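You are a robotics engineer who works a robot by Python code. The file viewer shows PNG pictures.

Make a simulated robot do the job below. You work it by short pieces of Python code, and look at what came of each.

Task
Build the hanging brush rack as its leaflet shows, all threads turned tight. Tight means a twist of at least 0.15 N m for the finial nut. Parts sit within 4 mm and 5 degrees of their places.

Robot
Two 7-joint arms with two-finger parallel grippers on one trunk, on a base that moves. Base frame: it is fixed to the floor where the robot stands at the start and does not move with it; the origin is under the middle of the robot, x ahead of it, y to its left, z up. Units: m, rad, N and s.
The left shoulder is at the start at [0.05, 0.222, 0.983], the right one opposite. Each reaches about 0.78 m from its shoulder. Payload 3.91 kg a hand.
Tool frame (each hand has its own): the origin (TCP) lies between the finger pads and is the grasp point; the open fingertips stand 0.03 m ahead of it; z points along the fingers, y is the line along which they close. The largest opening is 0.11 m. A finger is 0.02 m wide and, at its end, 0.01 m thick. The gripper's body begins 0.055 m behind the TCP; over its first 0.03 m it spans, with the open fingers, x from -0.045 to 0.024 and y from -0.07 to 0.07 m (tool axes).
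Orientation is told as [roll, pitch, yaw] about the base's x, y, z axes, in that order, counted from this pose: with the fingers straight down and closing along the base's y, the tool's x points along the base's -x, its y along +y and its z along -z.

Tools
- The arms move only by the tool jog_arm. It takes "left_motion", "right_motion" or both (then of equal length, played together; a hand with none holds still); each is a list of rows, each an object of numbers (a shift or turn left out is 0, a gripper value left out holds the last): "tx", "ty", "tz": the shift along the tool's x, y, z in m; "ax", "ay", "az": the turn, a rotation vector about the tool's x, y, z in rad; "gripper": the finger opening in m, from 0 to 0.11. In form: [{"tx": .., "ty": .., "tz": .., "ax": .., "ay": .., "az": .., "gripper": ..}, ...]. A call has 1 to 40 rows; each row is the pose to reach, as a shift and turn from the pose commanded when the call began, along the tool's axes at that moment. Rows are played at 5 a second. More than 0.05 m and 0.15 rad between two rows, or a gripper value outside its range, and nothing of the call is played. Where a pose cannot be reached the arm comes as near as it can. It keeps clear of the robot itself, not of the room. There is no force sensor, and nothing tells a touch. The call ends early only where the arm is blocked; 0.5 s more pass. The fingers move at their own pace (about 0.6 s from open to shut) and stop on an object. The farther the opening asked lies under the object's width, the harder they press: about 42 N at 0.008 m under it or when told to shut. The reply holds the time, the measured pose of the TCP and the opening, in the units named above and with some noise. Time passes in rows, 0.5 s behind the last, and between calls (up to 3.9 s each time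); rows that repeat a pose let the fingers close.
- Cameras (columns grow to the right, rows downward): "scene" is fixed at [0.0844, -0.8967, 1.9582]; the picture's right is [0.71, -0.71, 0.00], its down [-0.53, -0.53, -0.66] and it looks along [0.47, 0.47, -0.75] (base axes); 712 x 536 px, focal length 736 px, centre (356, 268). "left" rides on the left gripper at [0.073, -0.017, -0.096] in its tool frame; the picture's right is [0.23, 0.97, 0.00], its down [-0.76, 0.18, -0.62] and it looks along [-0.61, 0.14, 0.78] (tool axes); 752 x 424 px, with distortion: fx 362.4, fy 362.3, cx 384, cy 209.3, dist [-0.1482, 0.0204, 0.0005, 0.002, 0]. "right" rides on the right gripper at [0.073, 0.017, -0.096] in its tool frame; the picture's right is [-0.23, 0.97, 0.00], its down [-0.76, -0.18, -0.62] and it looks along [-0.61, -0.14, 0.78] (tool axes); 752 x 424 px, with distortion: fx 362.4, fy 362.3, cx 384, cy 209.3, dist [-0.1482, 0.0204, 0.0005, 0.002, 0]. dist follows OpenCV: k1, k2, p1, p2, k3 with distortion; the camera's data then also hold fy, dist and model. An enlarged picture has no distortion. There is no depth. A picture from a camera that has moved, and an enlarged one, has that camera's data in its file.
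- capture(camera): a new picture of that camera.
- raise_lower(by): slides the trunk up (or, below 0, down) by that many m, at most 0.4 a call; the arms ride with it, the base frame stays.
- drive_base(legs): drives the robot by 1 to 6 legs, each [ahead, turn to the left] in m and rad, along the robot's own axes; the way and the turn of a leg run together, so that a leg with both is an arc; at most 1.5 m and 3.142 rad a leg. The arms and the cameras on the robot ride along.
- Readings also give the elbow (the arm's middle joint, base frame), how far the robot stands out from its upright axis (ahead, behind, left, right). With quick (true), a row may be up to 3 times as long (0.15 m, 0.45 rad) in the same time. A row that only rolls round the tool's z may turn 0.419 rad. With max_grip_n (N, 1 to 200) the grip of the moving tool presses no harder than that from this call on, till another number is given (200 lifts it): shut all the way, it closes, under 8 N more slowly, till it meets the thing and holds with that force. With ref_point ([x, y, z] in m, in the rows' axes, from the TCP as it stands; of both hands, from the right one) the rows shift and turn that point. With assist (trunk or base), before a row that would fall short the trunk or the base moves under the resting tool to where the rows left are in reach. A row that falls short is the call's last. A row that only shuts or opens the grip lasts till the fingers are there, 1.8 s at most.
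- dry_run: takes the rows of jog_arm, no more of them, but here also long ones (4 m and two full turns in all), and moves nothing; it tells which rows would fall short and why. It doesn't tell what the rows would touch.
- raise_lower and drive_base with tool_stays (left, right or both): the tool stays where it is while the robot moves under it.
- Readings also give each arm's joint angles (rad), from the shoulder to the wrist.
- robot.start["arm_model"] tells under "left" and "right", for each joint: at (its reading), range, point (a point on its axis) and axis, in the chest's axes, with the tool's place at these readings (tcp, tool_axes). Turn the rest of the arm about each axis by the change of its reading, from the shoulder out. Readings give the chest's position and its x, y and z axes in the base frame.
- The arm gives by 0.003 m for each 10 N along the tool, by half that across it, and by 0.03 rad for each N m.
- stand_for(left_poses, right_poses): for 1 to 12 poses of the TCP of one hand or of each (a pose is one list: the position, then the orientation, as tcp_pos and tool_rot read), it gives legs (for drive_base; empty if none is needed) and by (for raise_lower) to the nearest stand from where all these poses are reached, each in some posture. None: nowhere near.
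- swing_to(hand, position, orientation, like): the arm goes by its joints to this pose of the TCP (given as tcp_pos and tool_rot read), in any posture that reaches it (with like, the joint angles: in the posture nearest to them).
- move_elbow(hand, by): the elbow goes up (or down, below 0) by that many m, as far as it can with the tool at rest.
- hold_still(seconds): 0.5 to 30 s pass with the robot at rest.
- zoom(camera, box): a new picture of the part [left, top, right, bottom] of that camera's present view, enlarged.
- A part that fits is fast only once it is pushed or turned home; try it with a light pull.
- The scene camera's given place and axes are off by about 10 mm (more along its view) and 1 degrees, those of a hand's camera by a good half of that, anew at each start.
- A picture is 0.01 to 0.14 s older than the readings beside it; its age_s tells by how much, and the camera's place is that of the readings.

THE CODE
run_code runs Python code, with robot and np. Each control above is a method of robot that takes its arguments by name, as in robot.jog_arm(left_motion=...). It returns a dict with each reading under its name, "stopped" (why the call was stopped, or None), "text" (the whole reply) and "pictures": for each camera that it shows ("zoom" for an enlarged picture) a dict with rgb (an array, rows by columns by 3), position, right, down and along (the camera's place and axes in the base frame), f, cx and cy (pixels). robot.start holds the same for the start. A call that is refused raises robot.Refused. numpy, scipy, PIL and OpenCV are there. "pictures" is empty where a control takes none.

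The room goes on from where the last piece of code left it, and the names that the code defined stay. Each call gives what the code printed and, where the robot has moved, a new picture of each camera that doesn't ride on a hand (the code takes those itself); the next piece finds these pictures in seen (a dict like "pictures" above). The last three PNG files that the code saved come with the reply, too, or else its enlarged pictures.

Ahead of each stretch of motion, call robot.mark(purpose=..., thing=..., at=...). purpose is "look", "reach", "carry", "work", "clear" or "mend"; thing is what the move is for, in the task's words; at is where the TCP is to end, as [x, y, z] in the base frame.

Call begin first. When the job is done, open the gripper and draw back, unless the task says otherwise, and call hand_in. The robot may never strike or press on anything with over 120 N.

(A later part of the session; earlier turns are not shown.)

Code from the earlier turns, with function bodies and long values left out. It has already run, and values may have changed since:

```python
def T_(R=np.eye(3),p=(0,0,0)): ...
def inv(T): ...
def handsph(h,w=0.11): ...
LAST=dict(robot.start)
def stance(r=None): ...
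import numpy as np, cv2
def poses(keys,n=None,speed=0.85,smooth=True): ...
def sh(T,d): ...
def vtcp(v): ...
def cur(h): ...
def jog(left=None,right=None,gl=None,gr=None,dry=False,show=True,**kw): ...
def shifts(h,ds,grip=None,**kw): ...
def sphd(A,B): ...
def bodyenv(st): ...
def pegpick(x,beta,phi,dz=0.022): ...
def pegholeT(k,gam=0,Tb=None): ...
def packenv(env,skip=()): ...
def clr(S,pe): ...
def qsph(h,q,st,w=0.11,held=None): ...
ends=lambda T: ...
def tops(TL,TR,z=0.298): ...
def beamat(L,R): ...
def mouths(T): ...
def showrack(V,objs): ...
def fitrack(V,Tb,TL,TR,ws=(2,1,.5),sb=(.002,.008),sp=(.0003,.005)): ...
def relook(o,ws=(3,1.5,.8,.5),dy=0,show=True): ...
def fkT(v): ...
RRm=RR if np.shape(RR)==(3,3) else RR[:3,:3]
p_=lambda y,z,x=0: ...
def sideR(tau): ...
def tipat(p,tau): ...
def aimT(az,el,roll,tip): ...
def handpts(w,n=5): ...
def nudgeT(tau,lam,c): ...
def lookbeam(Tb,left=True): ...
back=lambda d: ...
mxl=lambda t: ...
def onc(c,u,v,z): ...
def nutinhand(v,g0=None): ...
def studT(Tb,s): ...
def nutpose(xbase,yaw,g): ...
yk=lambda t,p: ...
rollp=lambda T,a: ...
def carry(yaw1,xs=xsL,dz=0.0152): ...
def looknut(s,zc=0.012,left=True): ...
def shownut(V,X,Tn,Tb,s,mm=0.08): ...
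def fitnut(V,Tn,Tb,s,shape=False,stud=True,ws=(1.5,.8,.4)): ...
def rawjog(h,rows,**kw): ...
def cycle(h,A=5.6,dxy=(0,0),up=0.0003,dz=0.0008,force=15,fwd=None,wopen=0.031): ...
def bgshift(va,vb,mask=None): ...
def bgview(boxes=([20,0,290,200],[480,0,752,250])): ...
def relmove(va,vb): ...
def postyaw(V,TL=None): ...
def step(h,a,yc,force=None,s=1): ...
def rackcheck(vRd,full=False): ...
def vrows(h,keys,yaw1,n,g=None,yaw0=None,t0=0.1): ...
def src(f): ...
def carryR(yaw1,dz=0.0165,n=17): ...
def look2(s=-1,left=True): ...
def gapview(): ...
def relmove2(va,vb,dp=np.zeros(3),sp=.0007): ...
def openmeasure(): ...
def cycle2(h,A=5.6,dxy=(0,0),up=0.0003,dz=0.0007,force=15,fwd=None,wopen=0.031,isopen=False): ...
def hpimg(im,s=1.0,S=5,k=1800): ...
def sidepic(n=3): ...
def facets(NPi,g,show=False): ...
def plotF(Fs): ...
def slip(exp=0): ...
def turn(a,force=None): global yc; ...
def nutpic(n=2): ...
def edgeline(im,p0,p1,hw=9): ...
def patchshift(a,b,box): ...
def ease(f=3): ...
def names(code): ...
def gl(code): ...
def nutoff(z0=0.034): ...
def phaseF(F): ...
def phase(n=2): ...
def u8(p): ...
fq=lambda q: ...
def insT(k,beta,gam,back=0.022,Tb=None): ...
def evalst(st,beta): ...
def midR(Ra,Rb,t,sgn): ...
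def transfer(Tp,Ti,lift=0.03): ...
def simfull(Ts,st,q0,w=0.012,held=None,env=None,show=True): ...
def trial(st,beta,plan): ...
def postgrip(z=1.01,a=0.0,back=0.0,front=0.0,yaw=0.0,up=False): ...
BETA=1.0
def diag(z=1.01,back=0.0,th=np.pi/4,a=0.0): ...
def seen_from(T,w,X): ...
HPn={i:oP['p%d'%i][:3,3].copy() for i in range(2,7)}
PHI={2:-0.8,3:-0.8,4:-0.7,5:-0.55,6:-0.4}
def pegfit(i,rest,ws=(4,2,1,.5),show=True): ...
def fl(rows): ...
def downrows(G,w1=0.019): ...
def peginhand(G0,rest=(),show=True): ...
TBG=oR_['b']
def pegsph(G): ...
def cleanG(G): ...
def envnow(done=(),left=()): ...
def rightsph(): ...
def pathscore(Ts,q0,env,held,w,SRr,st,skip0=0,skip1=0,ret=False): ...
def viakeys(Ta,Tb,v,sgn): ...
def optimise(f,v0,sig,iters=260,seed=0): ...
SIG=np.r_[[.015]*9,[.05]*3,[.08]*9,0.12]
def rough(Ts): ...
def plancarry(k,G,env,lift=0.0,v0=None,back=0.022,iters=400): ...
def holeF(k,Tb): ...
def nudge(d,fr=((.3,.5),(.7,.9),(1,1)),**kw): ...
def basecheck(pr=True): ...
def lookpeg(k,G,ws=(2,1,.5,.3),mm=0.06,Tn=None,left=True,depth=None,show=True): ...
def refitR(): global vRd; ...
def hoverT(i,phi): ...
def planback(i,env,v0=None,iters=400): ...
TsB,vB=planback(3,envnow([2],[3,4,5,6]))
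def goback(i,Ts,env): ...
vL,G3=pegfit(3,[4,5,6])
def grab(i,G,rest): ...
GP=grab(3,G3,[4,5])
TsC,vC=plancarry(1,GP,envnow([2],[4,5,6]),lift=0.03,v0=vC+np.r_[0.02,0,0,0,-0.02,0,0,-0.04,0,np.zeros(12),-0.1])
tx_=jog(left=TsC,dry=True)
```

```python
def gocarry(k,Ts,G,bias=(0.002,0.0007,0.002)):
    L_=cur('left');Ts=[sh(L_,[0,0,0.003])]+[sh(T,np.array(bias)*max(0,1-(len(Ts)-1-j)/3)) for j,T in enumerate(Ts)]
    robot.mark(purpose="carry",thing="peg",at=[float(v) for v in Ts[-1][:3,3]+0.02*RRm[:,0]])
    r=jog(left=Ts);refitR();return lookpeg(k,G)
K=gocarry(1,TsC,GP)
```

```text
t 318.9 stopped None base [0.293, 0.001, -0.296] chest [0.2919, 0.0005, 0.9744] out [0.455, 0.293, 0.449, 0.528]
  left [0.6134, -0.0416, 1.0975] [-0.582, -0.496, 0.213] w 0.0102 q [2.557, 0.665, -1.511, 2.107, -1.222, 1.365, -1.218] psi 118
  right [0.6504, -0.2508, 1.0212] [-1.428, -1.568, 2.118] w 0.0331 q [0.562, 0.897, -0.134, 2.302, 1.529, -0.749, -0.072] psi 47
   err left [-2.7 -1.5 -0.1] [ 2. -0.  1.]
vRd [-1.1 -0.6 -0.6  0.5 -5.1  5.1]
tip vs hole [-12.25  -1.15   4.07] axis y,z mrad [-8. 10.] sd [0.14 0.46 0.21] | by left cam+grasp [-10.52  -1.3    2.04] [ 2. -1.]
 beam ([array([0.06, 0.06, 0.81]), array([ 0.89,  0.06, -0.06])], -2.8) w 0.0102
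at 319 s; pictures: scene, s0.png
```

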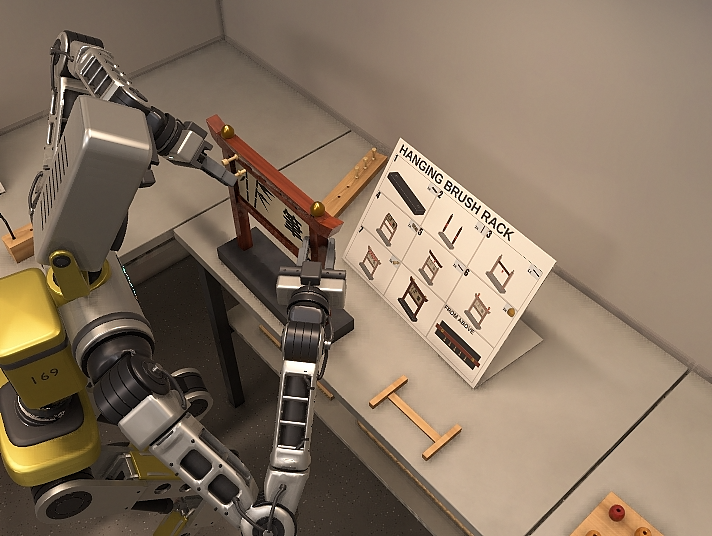

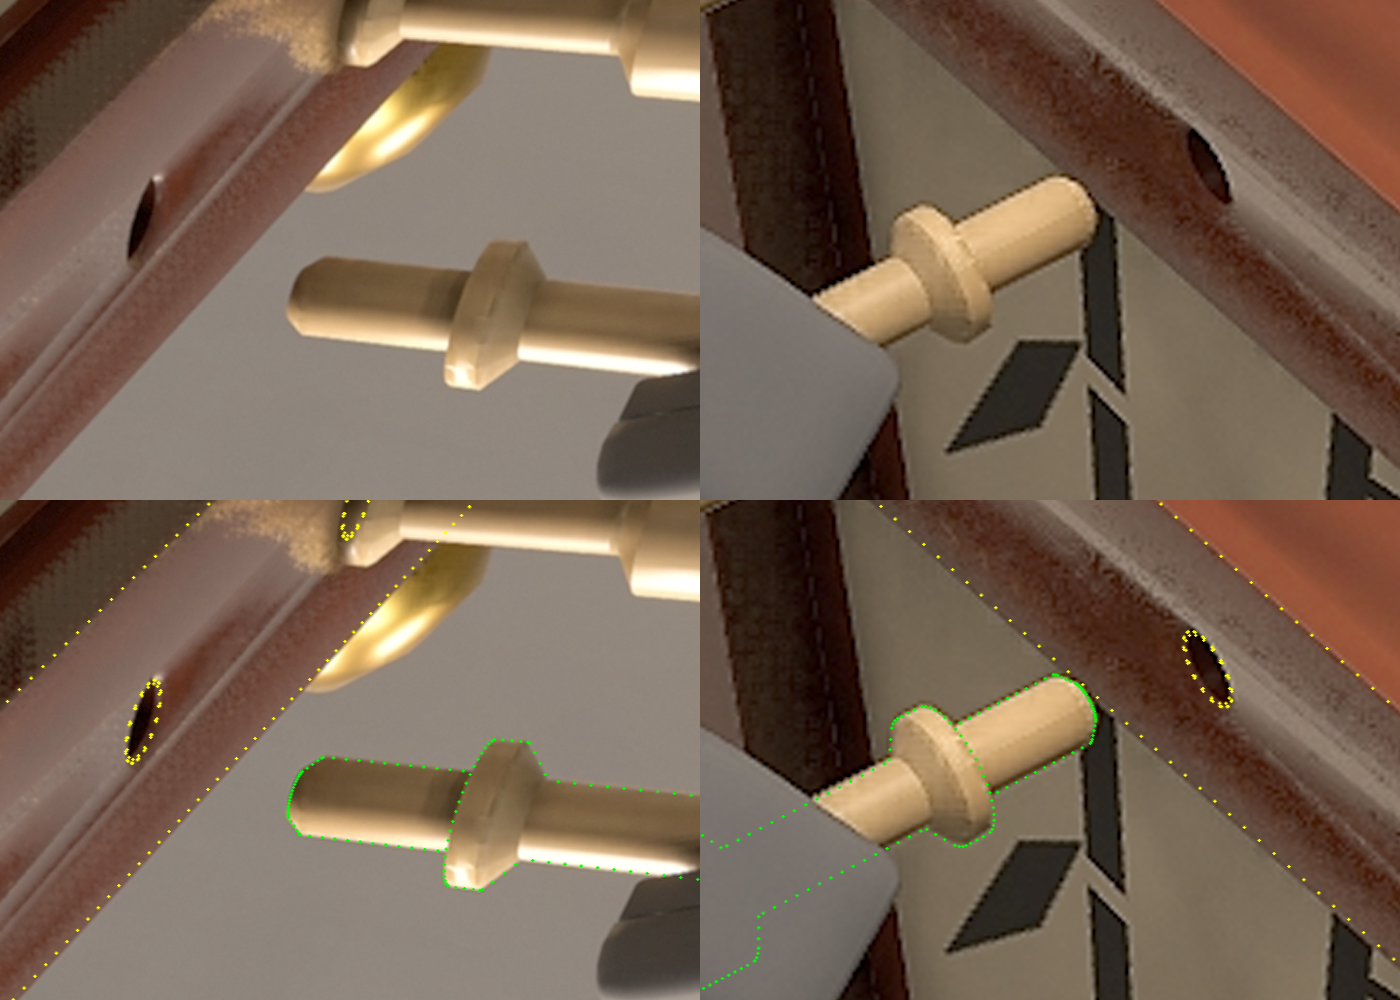

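```python
GP2=inv(vtcp(K['V'][2]))@K['o']['n'];print('head in tool by joint fit',((GP2@[0,0,.0255,1])[:3]*1e3).round(2))
r=nudge([9.6,1.5,-3.8])
K=lookpeg(1,GP2)
```

```text
head in tool by joint fit [ 0.11 -0.32 20.1 ]
t 320.0 stopped None base [0.293, 0.001, -0.296] chest [0.2919, 0.0005, 0.9744] out [0.455, 0.293, 0.453, 0.528]
  left [0.6243, -0.0392, 1.0942] [-0.582, -0.496, 0.213] w 0.0102 q [2.536, 0.679, -1.522, 2.107, -1.241, 1.358, -1.237] psi 116
  right [0.6504, -0.2507, 1.0212] [-1.394, -1.567, 2.083] w 0.0331 q [0.562, 0.897, -0.134, 2.302, 1.529, -0.749, -0.072] psi 47
   err left [1.2 1.8 0.5] [0. 0. 0.]
tip vs hole [-2.81  1.1   0.61] axis y,z mrad [-7. 15.] sd [0.15 0.46 0.2 ] | by left cam+grasp [-2.94  1.    0.68] [-8.  7.]
 beam ([array([ 0.11, -0.08,  0.89]), array([ 0.8 , -0.08,  0.07])], -3.5) w 0.0102
at 320 s; pictures: scene, s0.png
```

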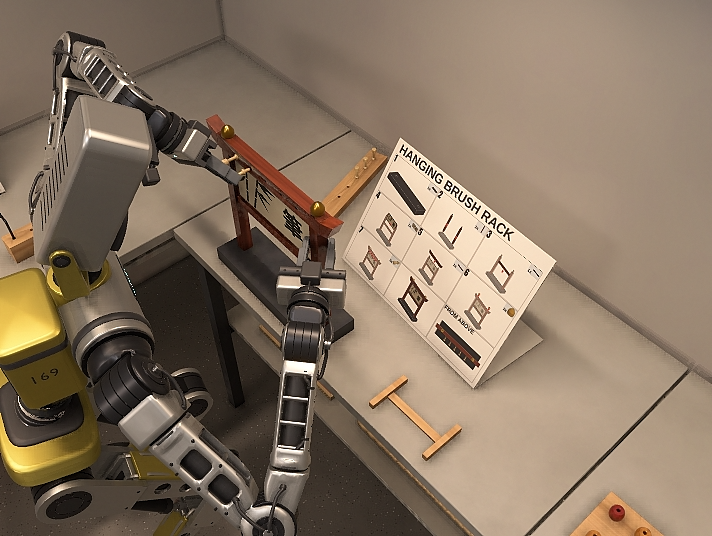

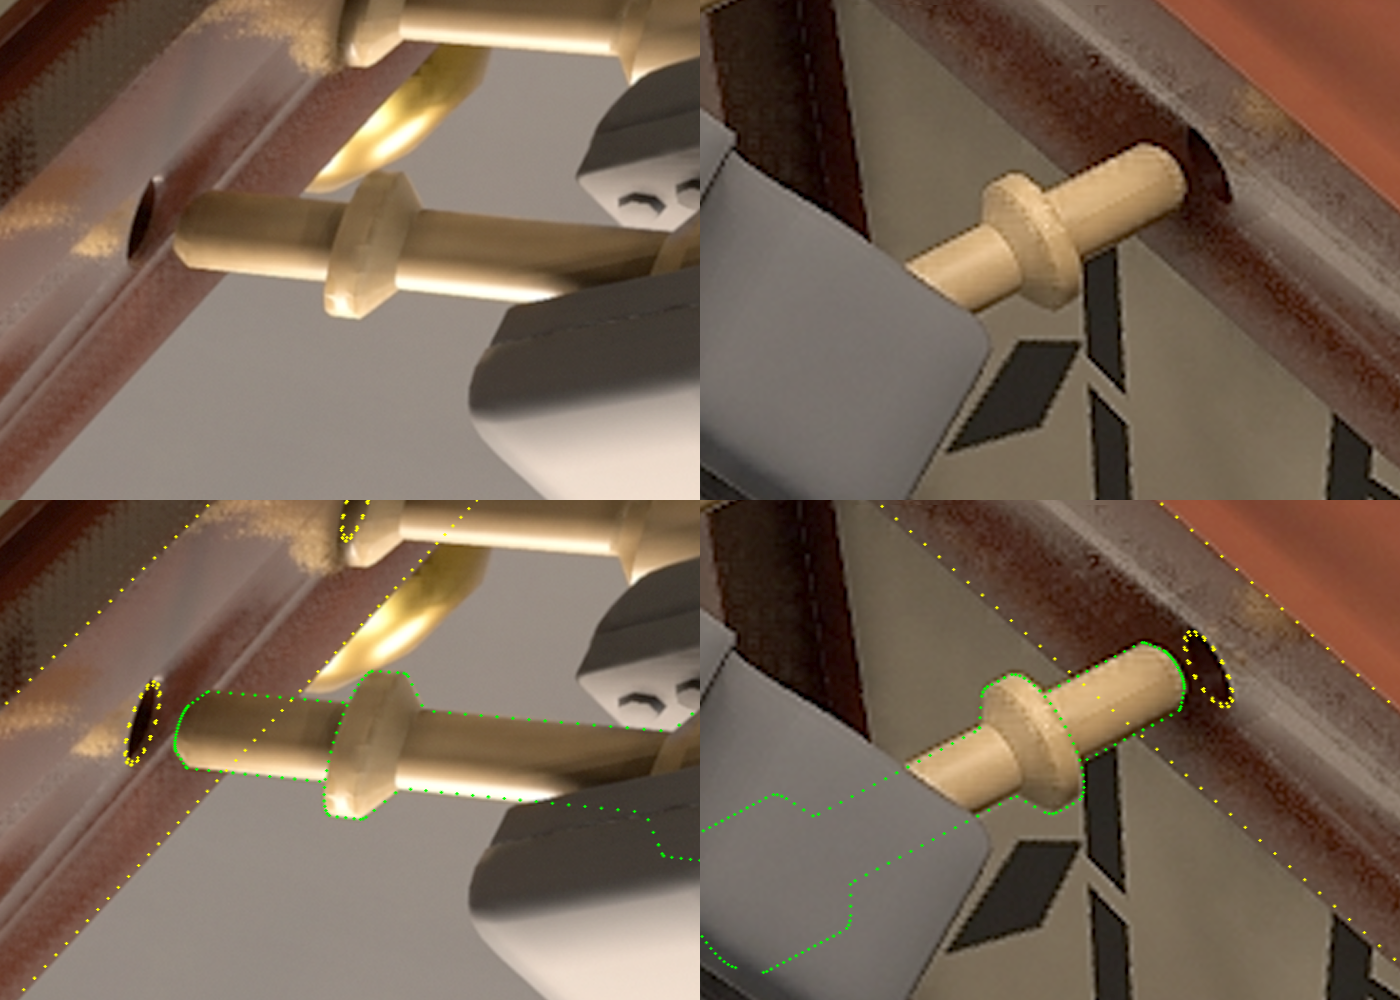

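```python
robot.mark(purpose="work",thing="peg",at=[float(v) for v in cur('left')[:3,3]+0.0148*RRm[:,0]])
r=nudge([7.0,-0.6,-0.6],fr=((.15,.8),(.4,1),(.7,1),(1,1)))
K=lookpeg(1,GP2)
```

```text
t 321.2 stopped None base [0.293, 0.001, -0.296] chest [0.2919, 0.0005, 0.9744] out [0.456, 0.293, 0.452, 0.528]
  left [0.6293, -0.0419, 1.0937] [-0.582, -0.496, 0.211] w 0.0102 q [2.524, 0.679, -1.529, 2.096, -1.255, 1.354, -1.251] psi 115
  right [0.6508, -0.2508, 1.0213] [-0.966, -1.567, 1.656] w 0.0331 q [0.564, 0.897, -0.136, 2.302, 1.527, -0.75, -0.07] psi 47
   err left [-1.9 -1.5  0.1] [ 0.  0. -2.]
tip vs hole [ 2.8   0.41 -0.03] axis y,z mrad [-5. 20.] sd [0.15 0.47 0.21] | by left cam+grasp [ 2.76  0.15 -0.23] [-8. 12.]
 beam ([array([ 0.61, -0.07,  0.87]), array([ 1.11, -0.07,  0.05])], -1.5) w 0.0102
at 321 s; pictures: scene, s0.png
```

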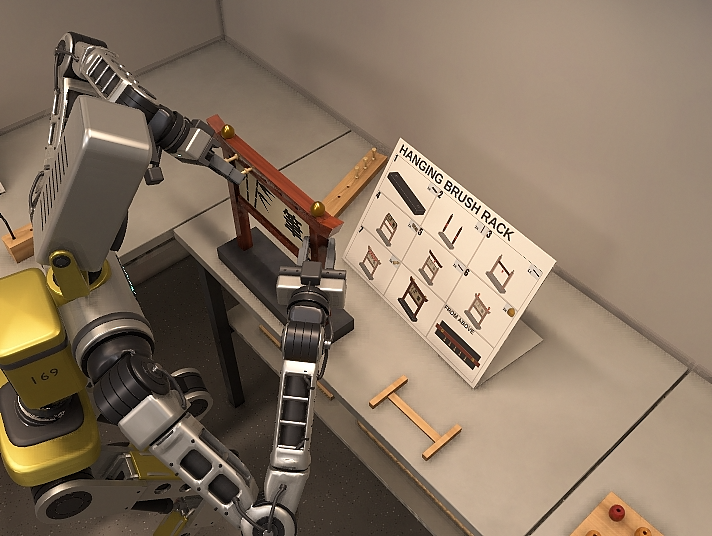

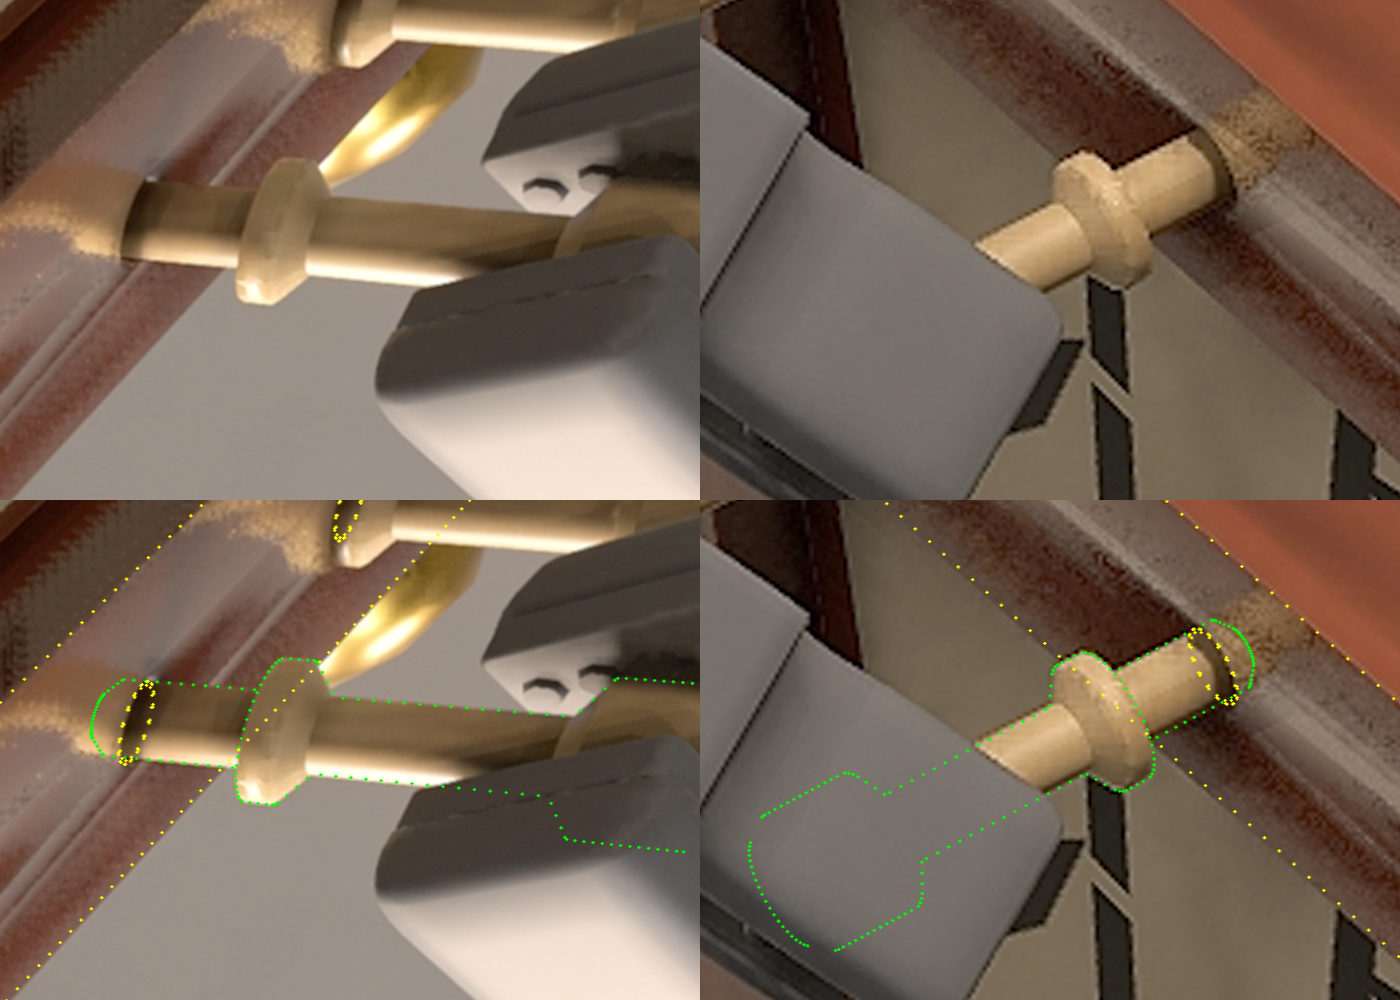

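```python
FR6=((.1,.3),(.3,.6),(.52,1),(.74,1),(.9,1),(1,1))
r=nudge([15,0,0.3],fr=FR6)
refitR();K=lookpeg(1,GP2);_=basecheck()
```

```text
t 322.7 stopped None base [0.293, 0.001, -0.296] chest [0.2916, 0.0007, 0.9744] out [0.458, 0.293, 0.453, 0.527]
  left [0.6422, -0.0432, 1.0958] [-0.586, -0.489, 0.206] w 0.0102 q [2.498, 0.684, -1.536, 2.068, -1.271, 1.349, -1.288] psi 113
  right [0.652, -0.2509, 1.0197] [0.685, -1.567, 0.002] w 0.0331 q [0.571, 0.895, -0.145, 2.297, 1.518, -0.752, -0.061] psi 48
   err left [-2.   0.1  1.8] [-5.  6. -7.]
vRd [ 0.8 -1.7 -1.5 -2.7 -0.5  0.3]
tip vs hole [11.76  0.21 -0.3 ] axis y,z mrad [-7. 26.] sd [0.19 0.5  0.23] | by left cam+grasp [12.54 -0.26 -0.25] [-12.  18.]
 beam ([array([4.07, 0.04, 1.69]), array([3.41, 0.05, 0.  ])], -0.7) w 0.0102
 base shift mm [ 0.02  0.03 -0.04] turn mrad [-0.3  2.1 -0.3]
at 323 s; pictures: scene, s0.png
```

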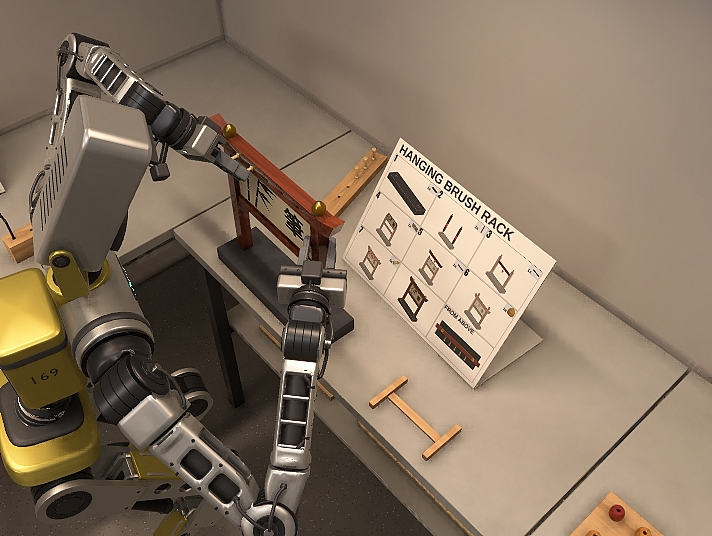

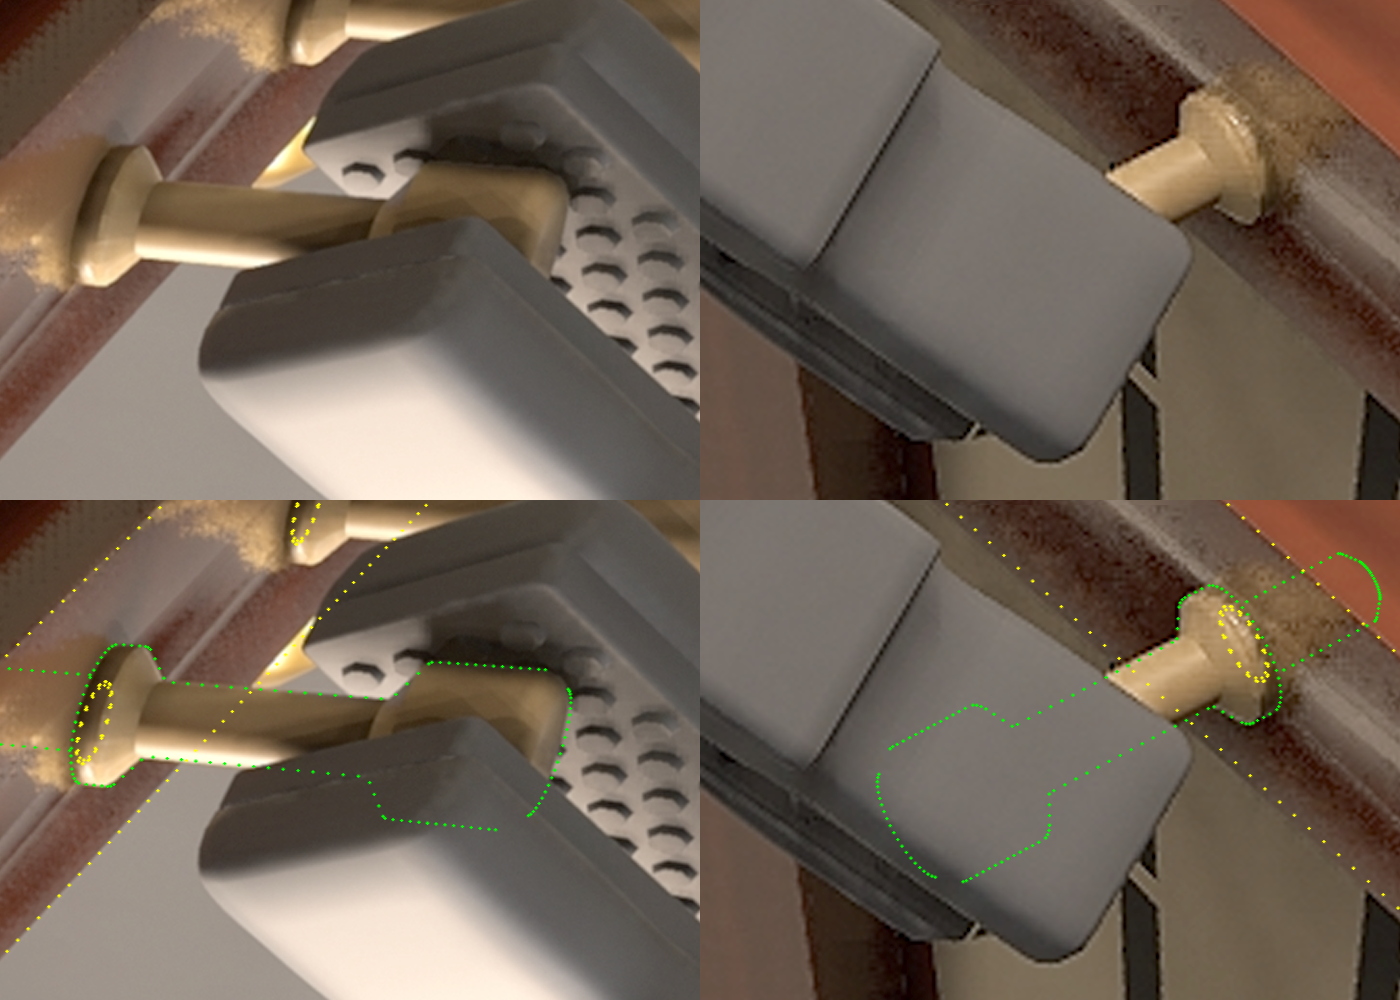

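```python
def release(k,back=9.5):
    robot.mark(purpose="clear",thing="peg",at=[float(v) for v in cur('left')[:3,3]-0.008*RRm[:,0]])
    r=shifts('left',[[-back*a,0,0] for a in(.35,.75,1,1)],grip=[None,None,None,0.024])
    refitR();return lookpeg(k,GP,left=False,depth=0.0118)
K=release(1)
TsB,vB=planback(4,envnow([2,1],[4,5,6]),v0=vB+np.r_[0,-0.04,0,0,-0.02,0,0.02,0,0,np.zeros(12),0.05])
print(np.array([T[:3,3] for T in TsB]).round(3).tolist())
rec=pathscore(TsB,LAST['left_joint angles'],envnow([2,1],[4,5,6]),None,0.028,rightsph(),stance(),4,2,True);print([r_[7][:2] for r_ in rec[:5]])
tx_=jog(left=TsB,dry=True);print(tx_[:200])
```

```text
t 323.7 stopped None base [0.293, 0.001, -0.296] chest [0.292, 0.0004, 0.9744] out [0.455, 0.293, 0.45, 0.528]
  left [0.6368, -0.0429, 1.0939] [-0.579, -0.5, 0.213] w 0.0239 q [2.51, 0.672, -1.532, 2.079, -1.272, 1.36, -1.264] psi 114
  right [0.65, -0.2504, 1.0207] [-1.852, -1.565, 2.543] w 0.0331 q [0.56, 0.897, -0.134, 2.302, 1.531, -0.749, -0.075] psi 47
   err left [ 4.1 -0.6 -1.9] [ 8. -9. 10.]
vRd [ 1.  -2.1 -1.4 -3.6 -7.2  5.1]
tip vs hole [11.55  0.16  0.08] axis y,z mrad [-10.  11.] sd [0.4  0.41 0.25]
 beam ([array([0.51, 0.2 , 0.6 ]), array([ 1.02,  0.2 , -0.29])], -2.1) w 0.0239
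score 0.19 phi -0.69
n 22 margin 0.41 dq 0.14 room (0.03, 'nL', 27) peg 9.000 body 0.072 right 0.158 q6 0.30 end [ 1.83  0.79 -2.09  1.33 -1.46  0.3   0.18] psi 111
[[0.629, -0.038, 1.1], [0.624, -0.032, 1.116], [0.647, -0.03, 1.133], [0.681, -0.03, 1.148], [0.718, -0.028, 1.156], [0.742, -0.025, 1.153], [0.761, -0.022, 1.147], [0.776, -0.019, 1.139], [0.79, -0.016, 1.128], [0.807, -0.012, 1.116], [0.828, -0.007, 1.1], [0.847, -0.001, 1.078], [0.866, 0.006, 1.053], [0.884, 0.012, 1.025], [0.903, 0.019, 0.996], [0.924, 0.026, 0.966], [0.946, 0.032, 0.936], [0.967, 0.038, 0.907], [0.984, 0.043, 0.884], [0.997, 0.046, 0.866], [1.006, 0.048, 0.853], [1.011, 0.05, 0.846]]
n 22 margin 0.41 dq 0.14 room (0.03, 'nL', 27) peg 9.000 body 0.072 right 0.158 q6 0.30 end [ 1.83  0.79 -2.09  1.33 -1.46  0.3   0.18] psi 111
[(0.002, 'in1'), (0.007, 'in2'), (0.014, 'beam'), (0.018, 'beam'), (0.03, 'nL')]
every row is in reach
at 324 s; pictures: scene, s0.png
```

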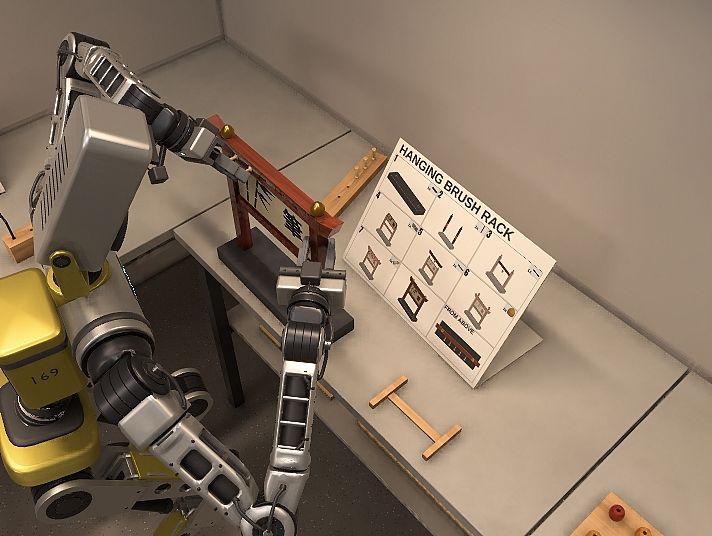

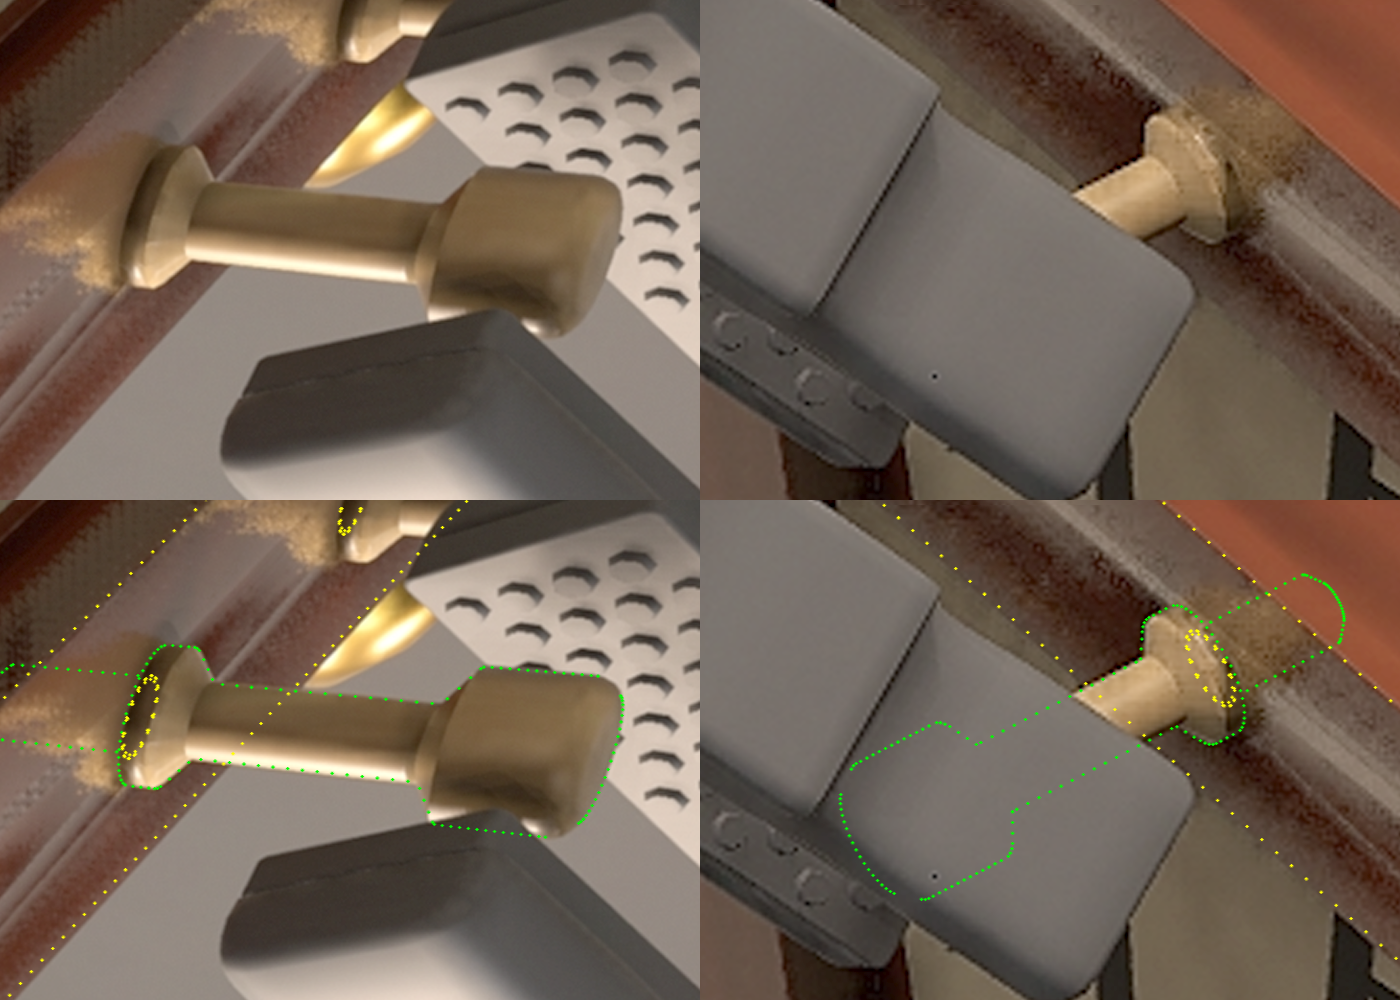

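```python
def planback(i,env,v0,iters=400):
    L_=cur('left');q0=LAST['left_joint angles'];st=stance();SRr=rightsph();Ta=sh(L_,-0.014*L_[:3,2]-0.010*RRm[:,0]);Tb=sh(Ta,[0,0,0.028])
    def build(v):
        Th=hoverT(i,np.clip(v[-1],-0.95,-0.25));return poses([L_,Ta,Tb]+viakeys(Tb,Th,v,-1)+[Th],speed=0.95)
    def f(v):Ts=build(v);return pathscore(Ts,q0,env,None,0.026,SRr,st,3,2)-rough(Ts)
    v,sb=optimise(f,v0,SIG*np.r_[np.ones(21),0.5],iters);v[-1]=np.clip(v[-1],-0.95,-0.25)
    Ts=build(v);print('score %.2f phi %.2f'%(sb,v[-1]));rec=pathscore(Ts,q0,env,None,0.024,SRr,st,3,2,True);print([r_[7][:2] for r_ in rec[:5]])
    print(np.array([T[:3,3] for T in Ts[:8]]).round(3).tolist());ok=min(r_[7][0] for r_ in rec[1:3])>0.011 and min(r_[7][0] for r_ in rec[3:-2])>0.024 and min(r_[0] for r_ in rec)>0.15
    tx=jog(left=Ts,dry=True);print(tx[:200],ok);return Ts,v,ok and 'every row' in tx
def goback(i,Ts,rest):
    robot.mark(purpose="reach",thing="peg",at=[float(v) for v in HPn[i]+[-0.013,0.013,0.037]])
    r=jog(left=Ts,gl=[0.024]*6+[0.028]*(len(Ts)-6));return pegfit(i,rest)[1]
TsB,vB,ok=planback(4,envnow([2,1],[4,5,6]),vB+np.r_[0,0,0.01,np.zeros(19)])
if ok:G4=goback(4,TsB,[5,6])
```

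```text
score 0.16 phi -0.72
n 22 margin 0.42 dq 0.13 room (0.031, 'beam', 33) peg 9.000 body 0.067 right 0.157 q6 0.43 end [ 1.65  0.84 -1.8   1.31 -1.54  0.43  0.08] psi 99
[(-0.0, 'in1'), (0.011, 'in1'), (0.027, 'in1'), (0.031, 'beam'), (0.033, 'beam')]
[[0.627, -0.039, 1.097], [0.62, -0.036, 1.113], [0.623, -0.036, 1.141], [0.647, -0.035, 1.155], [0.678, -0.035, 1.162], [0.711, -0.034, 1.166], [0.75, -0.028, 1.157], [0.789, -0.016, 1.134]]
every row is in reach False
at 324 s; pictures: scene
```

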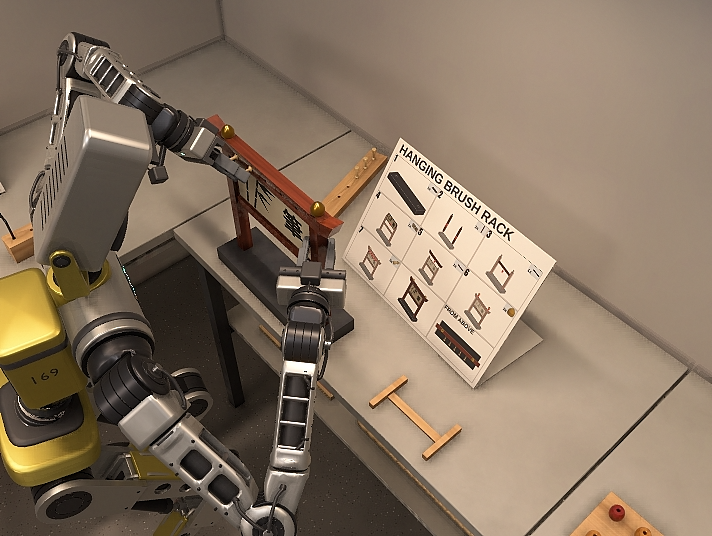

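```python
G4=goback(4,TsB,[5,6])
```

```text
t 328.7 stopped None base [0.293, 0.001, -0.296] chest [0.2919, 0.0004, 0.9744] out [0.712, 0.293, 0.493, 0.528]
  left [1.0092, 0.0474, 0.845] [0.0, 1.003, 2.416] w 0.0283 q [1.751, 0.81, -1.97, 1.307, -1.429, 0.344, 0.059] psi 107
  right [0.65, -0.2504, 1.0207] [-1.047, -1.568, 1.74] w 0.0331 q [0.564, 0.899, -0.136, 2.302, 1.529, -0.75, -0.072] psi 48
   err left [-2.3 -2.8 -0.9] [-2. -2. -6.]
true-reading [ 1.2  0.3 -0.3] [-2.8  1.   1.7] sd [0.7 0.9 0.7 5.  3.7 3.6]
head in tool [-16.35  -3.    47.44] axis [ 0.844  0.002 -0.537]
at 329 s; pictures: scene, s0.png
```

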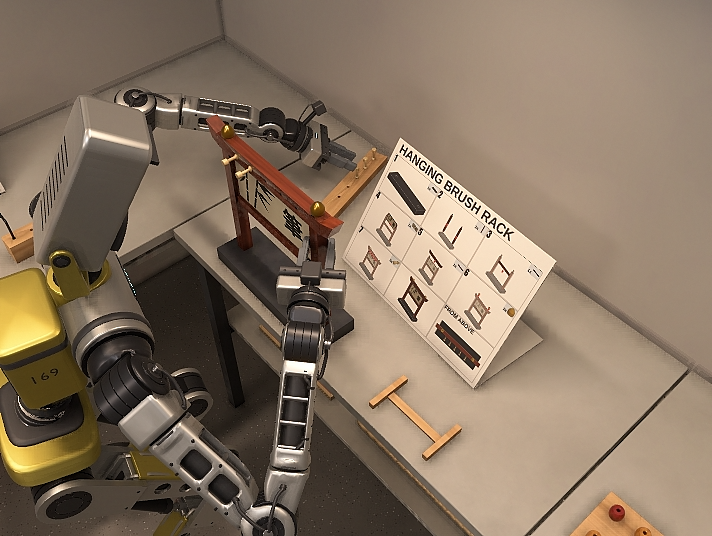

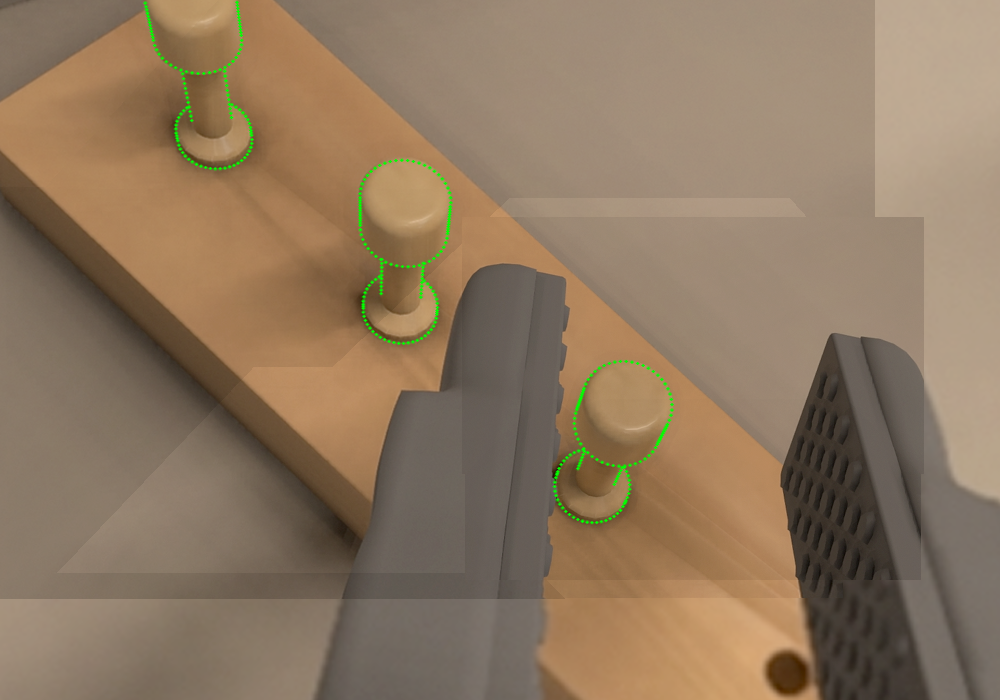

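```python
GP=grab(4,G4,[5,6])
TsC,vC=plancarry(0,GP,envnow([2,1],[5,6]),lift=0.03,v0=vC+np.r_[0.02,0,0,0,-0.02,0,0,-0.04,0,np.zeros(12),-0.1])
print(np.array([T[:3,3] for T in TsC]).round(3).tolist())
rec=pathscore(TsC,LAST['left_joint angles'],envnow([2,1],[5,6]),pegsph(GP),0.012,rightsph(),stance(),3,4,True);print([(r_[7][:2],r_[3]) for r_ in rec[-5:]])
tx_=jog(left=TsC,dry=True);print(tx_[:200])
```

```text
t 331.0 stopped None base [0.293, 0.001, -0.296] chest [0.2919, 0.0005, 0.9744] out [0.719, 0.293, 0.482, 0.528]
  left [1.0206, 0.0431, 0.8159] [0.0, 1.001, 2.418] w 0.0098 q [1.663, 0.766, -1.936, 1.225, -1.386, 0.311, -0.017] psi 106
  right [0.65, -0.2504, 1.0207] [-1.034, -1.567, 1.727] w 0.0331 q [0.564, 0.897, -0.136, 2.302, 1.529, -0.75, -0.072] psi 47
head in tool [ 0.2  -0.23 22.98] axis [ 0.844  0.001 -0.536] sd [ 0.6  0.7  0.7 10.   9.9  0.1]
score 0.07 gam 0.68
n 23 margin 0.38 dq 0.15 room (0.03, 'nL', 27) peg 0.035 body 0.058 right 0.123 q6 0.33 end [ 2.55  0.62 -1.56  2.13 -1.33  1.17 -1.05] psi 121
[[1.021, 0.043, 0.827], [1.021, 0.043, 0.847], [1.015, 0.041, 0.873], [0.997, 0.033, 0.904], [0.97, 0.02, 0.935], [0.94, 0.007, 0.964], [0.912, -0.004, 0.991], [0.889, -0.013, 1.018], [0.871, -0.02, 1.041], [0.855, -0.026, 1.06], [0.84, -0.031, 1.078], [0.823, -0.037, 1.095], [0.805, -0.042, 1.109], [0.783, -0.048, 1.122], [0.762, -0.052, 1.134], [0.741, -0.056, 1.143], [0.719, -0.06, 1.151], [0.693, -0.065, 1.157], [0.66, -0.071, 1.156], [0.628, -0.077, 1.141], [0.608, -0.081, 1.123], [0.607, -0.082, 1.105], [0.611, -0.082, 1.094]]
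n 23 margin 0.38 dq 0.15 room (0.03, 'nL', 27) peg 0.035 body 0.058 right 0.123 q6 0.33 end [ 2.55  0.62 -1.56  2.13 -1.33  1.17 -1.05] psi 121
[((0.031, 'beam'), 0.035), ((0.032, 'in1'), 0.024), ((0.03, 'in1'), 0.017), ((0.027, 'in1'), 0.013), ((0.024, 'in1'), 0.009)]
every row is in reach
at 331 s; pictures: scene, s0.png
```

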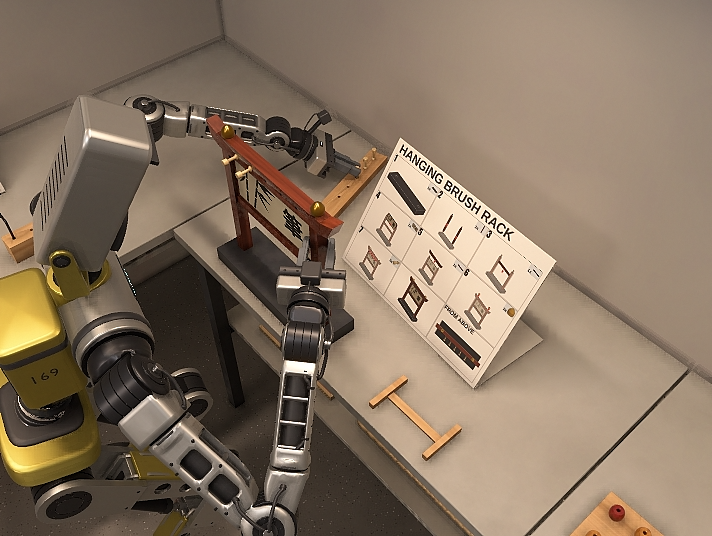

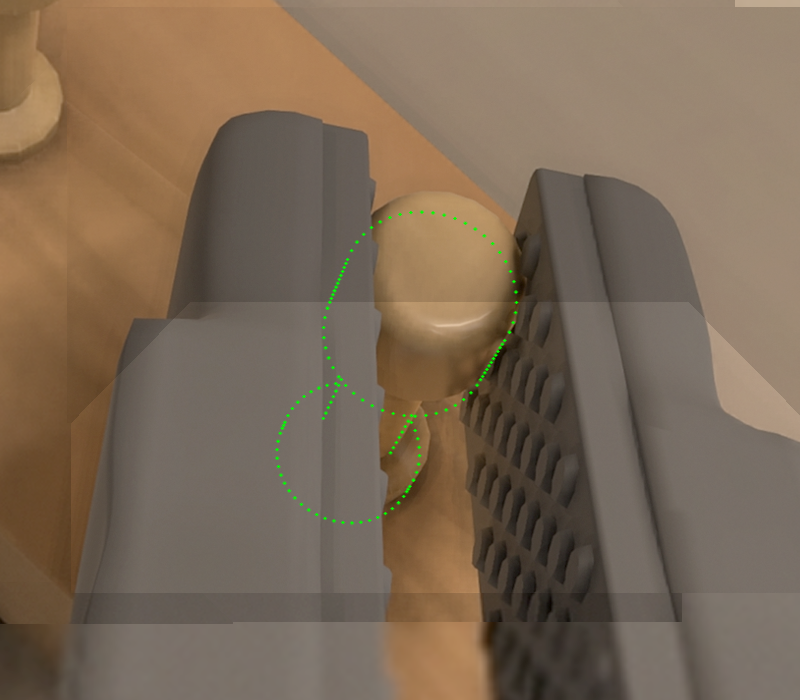

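```python
def plancarry(k,G,env,lift=0.03,v0=None,back=0.022,iters=400,gmax=0.45):
    L_=cur('left');q0=LAST['left_joint angles'];st=stance();SRr=rightsph();held=pegsph(G);Ta=sh(L_,[0,0,lift])
    def build(v):
        Ti=sh(pegholeT(k,min(v[-1],gmax),TBG),-back*RRm[:,0])@inv(G)
        return poses([L_,Ta]+viakeys(Ta,Ti,v,1)+[sh(Ti,-0.006*RRm[:,0]+[0,0,0.02]),Ti],speed=0.95)
    def f(v):Ts=build(v);return pathscore(Ts,q0,env,held,0.012,SRr,st,3,4)-rough(Ts)
    v,sb=optimise(f,v0,SIG,iters);v[-1]=min(v[-1],gmax)
    Ts=build(v);print('score %.2f gam %.2f'%(sb,v[-1]));rec=pathscore(Ts,q0,env,held,0.012,SRr,st,3,4,True);print([(r_[7][:2],r_[3]) for r_ in rec[-5:]])
    Tse=sh(Ts[-1],back*RRm[:,0]);S_=handsph('left',0.024);S_[:,:3]=S_[:,:3]@Tse[:3,:3].T+Tse[:3,3];print('seated, open:',clr(S_,packenv(env)),'to right arm %.3f'%sphd(S_,SRr))
    ok=min(r_[7][0] for r_ in rec[3:-4])>0.024 and min(r_[3] for r_ in rec[3:-4])>0.024 and min(r_[0] for r_ in rec)>0.15 and min(r_[5] for r_ in rec)>0.03 and min(r_[4] for r_ in rec)>0.04
    tx=jog(left=Ts,dry=True);print(tx[:200],ok);return Ts,v,ok and 'every row' in tx
GP=T_(p=[0.0012,0,0.0007])@GP
vC[-1]=0.42
TsC,vC,ok=plancarry(0,GP,envnow([2,1],[5,6]),v0=vC)
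if ok:K=gocarry(0,TsC,GP,bias=(0.002,0.0007,0.0))
```

```text
score 0.06 gam 0.45
n 24 margin 0.48 dq 0.13 room (0.03, 'beam', 33) peg 0.035 body 0.062 right 0.121 q6 0.33 end [ 2.45  0.48 -1.43  1.98 -1.29  1.46 -1.18] psi 118
[((0.03, 'beam'), 0.035), ((0.031, 'in1'), 0.023), ((0.029, 'in1'), 0.017), ((0.026, 'in1'), 0.013), ((0.024, 'in1'), 0.009)]
seated, open: (0.008, 'in1', 17) to right arm 0.113
left hand would fall short: row 22, 23 (row 22: the arm would meet the robot's body; short by 0.006 m and 0.017 rad; another posture of the arm reaches the last pose; with assist the robot looks for a True
at 331 s; pictures: scene
```

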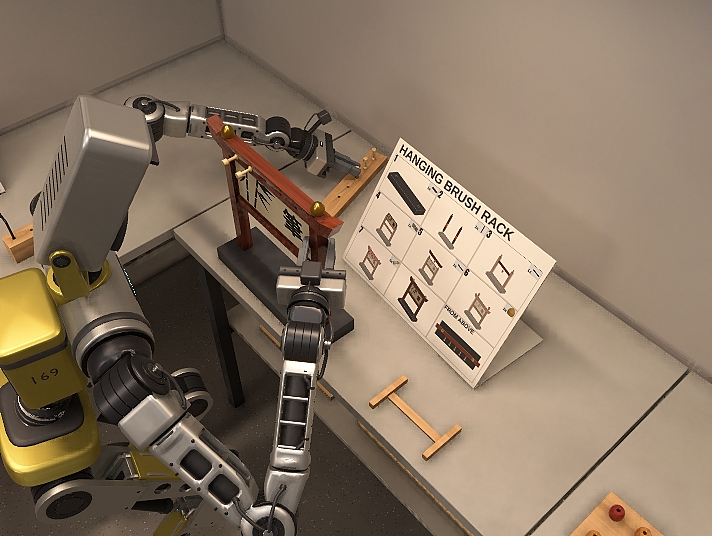

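```python
def buildC(k,G,v,gam,back=0.022,ex=0.006,lift=0.03):
    L_=cur('left');Ta=sh(L_,[0,0,lift]);Ti=sh(pegholeT(k,gam,TBG),-back*RRm[:,0])@inv(G)
    return poses([L_,Ta]+viakeys(Ta,Ti,v,1)+[sh(Ti,-ex*RRm[:,0]+[0,0,0.02]),Ti],speed=0.95)
envC=envnow([2,1],[5,6])
for gam in(0.3,0.45,0.55):
    for back,ex in((0.022,0.006),(0.020,0.002)):
        Ts=buildC(0,GP,vC,gam,back,ex);print(gam,back,ex,jog(left=Ts,dry=True)[:140])
rec=pathscore(Ts,LAST['left_joint angles'],envC,pegsph(GP),0.012,rightsph(),stance(),3,4,True)
be=packenv(bodyenv(stance()))
for gam in(0.3,0.45,0.55,0.68):
    Ts=buildC(0,GP,vC,gam);rec=pathscore(Ts,LAST['left_joint angles'],envC,pegsph(GP),0.012,rightsph(),stance(),3,4,True)
    S_=qsph('left',rec[-2][8],stance(),0.012);print(gam,[(i,clr(S_[i:i+1],be)[:2]) for i in range(1,22) if clr(S_[i:i+1],be)[0]<0.1])
```

```text
0.3 0.022 0.006 left hand would fall short: row 23, 24, 25 (row 23: the arm would meet the robot's body; short by 0.022 m and 0.052 rad; the last pose is in
0.3 0.02 0.002 left hand would fall short: row 23, 24, 25 (row 23: the arm would meet the robot's body; short by 0.018 m and 0.052 rad; the last pose is in
0.45 0.022 0.006 left hand would fall short: row 22, 23 (row 22: the arm would meet the robot's body; short by 0.006 m and 0.017 rad; another posture of the 
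0.45 0.02 0.002 left hand would fall short: row 23 (row 23: the arm would meet the robot's body; short by 0.017 m and 0.017 rad; another posture of the arm 
0.55 0.022 0.006 every row is in reach
0.55 0.02 0.002 every row is in reach
n 24 margin 0.47 dq 0.14 room (0.027, 'nL', 26) peg 0.035 body 0.064 right 0.122 q6 0.33 end [ 2.33  0.52 -1.3   2.04 -1.39  1.48 -1.1 ] psi 109
n 25 margin 0.41 dq 0.13 room (0.03, 'beam', 33) peg 0.033 body 0.068 right 0.120 q6 0.33 end [ 2.52  0.39 -1.5   1.88 -1.21  1.53 -1.29] psi 124
0.3 [(2, (0.059, 'chest')), (3, (0.073, 'chest')), (4, (0.09, 'chest')), (11, (0.087, 'head')), (12, (0.077, 'head')), (13, (0.075, 'head')), (14, (0.068, 'head')), (18, (0.084, 'head'))]
n 24 margin 0.48 dq 0.13 room (0.03, 'beam', 33) peg 0.035 body 0.062 right 0.121 q6 0.33 end [ 2.45  0.48 -1.43  1.98 -1.29  1.46 -1.18] psi 118
0.45 [(2, (0.063, 'chest')), (3, (0.081, 'chest')), (11, (0.098, 'head')), (12, (0.081, 'head')), (13, (0.073, 'head')), (14, (0.062, 'head')), (18, (0.081, 'head'))]
n 24 margin 0.47 dq 0.14 room (0.027, 'nL', 26) peg 0.035 body 0.060 right 0.122 q6 0.33 end [ 2.37  0.52 -1.35  2.04 -1.36  1.45 -1.11] psi 112
0.55 [(2, (0.066, 'chest')), (3, (0.085, 'chest')), (12, (0.088, 'head')), (13, (0.075, 'head')), (14, (0.06, 'head')), (18, (0.08, 'head'))]
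n 24 margin 0.39 dq 0.14 room (0.024, 'nL', 26) peg 0.034 body 0.059 right 0.124 q6 0.33 end [ 2.39  0.6  -1.39  2.12 -1.4   1.31 -1.03] psi 112
0.68 [(2, (0.07, 'chest')), (3, (0.093, 'chest')), (12, (0.093, 'head')), (13, (0.078, 'head')), (14, (0.059, 'head')), (18, (0.078, 'head'))]
at 331 s; pictures: scene
```

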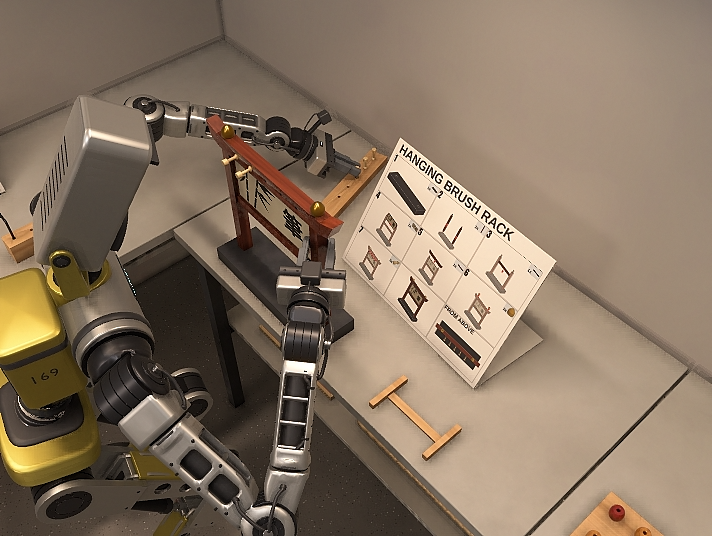

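```python
vC[-1]=0.56
TsC=buildC(0,GP,vC,0.56,0.021,0.004)
tx_=jog(left=TsC,dry=True);print(tx_[:100])
if 'every row' in tx_:K=gocarry(0,TsC,GP,bias=(0.002,0.0007,0.0))
```

```text
every row is in reach
t 336.4 stopped None base [0.293, 0.001, -0.296] chest [0.292, 0.0004, 0.9746] out [0.456, 0.293, 0.419, 0.528]
  left [0.6172, -0.0827, 1.0989] [-0.634, -0.468, 0.229] w 0.0098 q [2.496, 0.55, -1.492, 2.03, -1.292, 1.323, -1.152] psi 119
  right [0.6501, -0.2504, 1.0207] [-1.401, -1.568, 2.094] w 0.0331 q [0.562, 0.897, -0.134, 2.302, 1.529, -0.749, -0.073] psi 47
   err left [2.9 0.4 2.1] [ 1.  6. -3.]
vRd [ 0.4 -1.4 -1.8 -3.2 -6.7  3.2]
tip vs hole [-6.37  1.39  3.61] axis y,z mrad [ -0. -12.] sd [0.14 0.47 0.22] | by left cam+grasp [-5.46  0.77  2.56] [ 0. -5.]
 beam ([array([0.3 , 0.  , 0.78]), array([1.01, 0.  , 0.  ])], -1.5) w 0.0098
at 336 s; pictures: scene, s0.png
```

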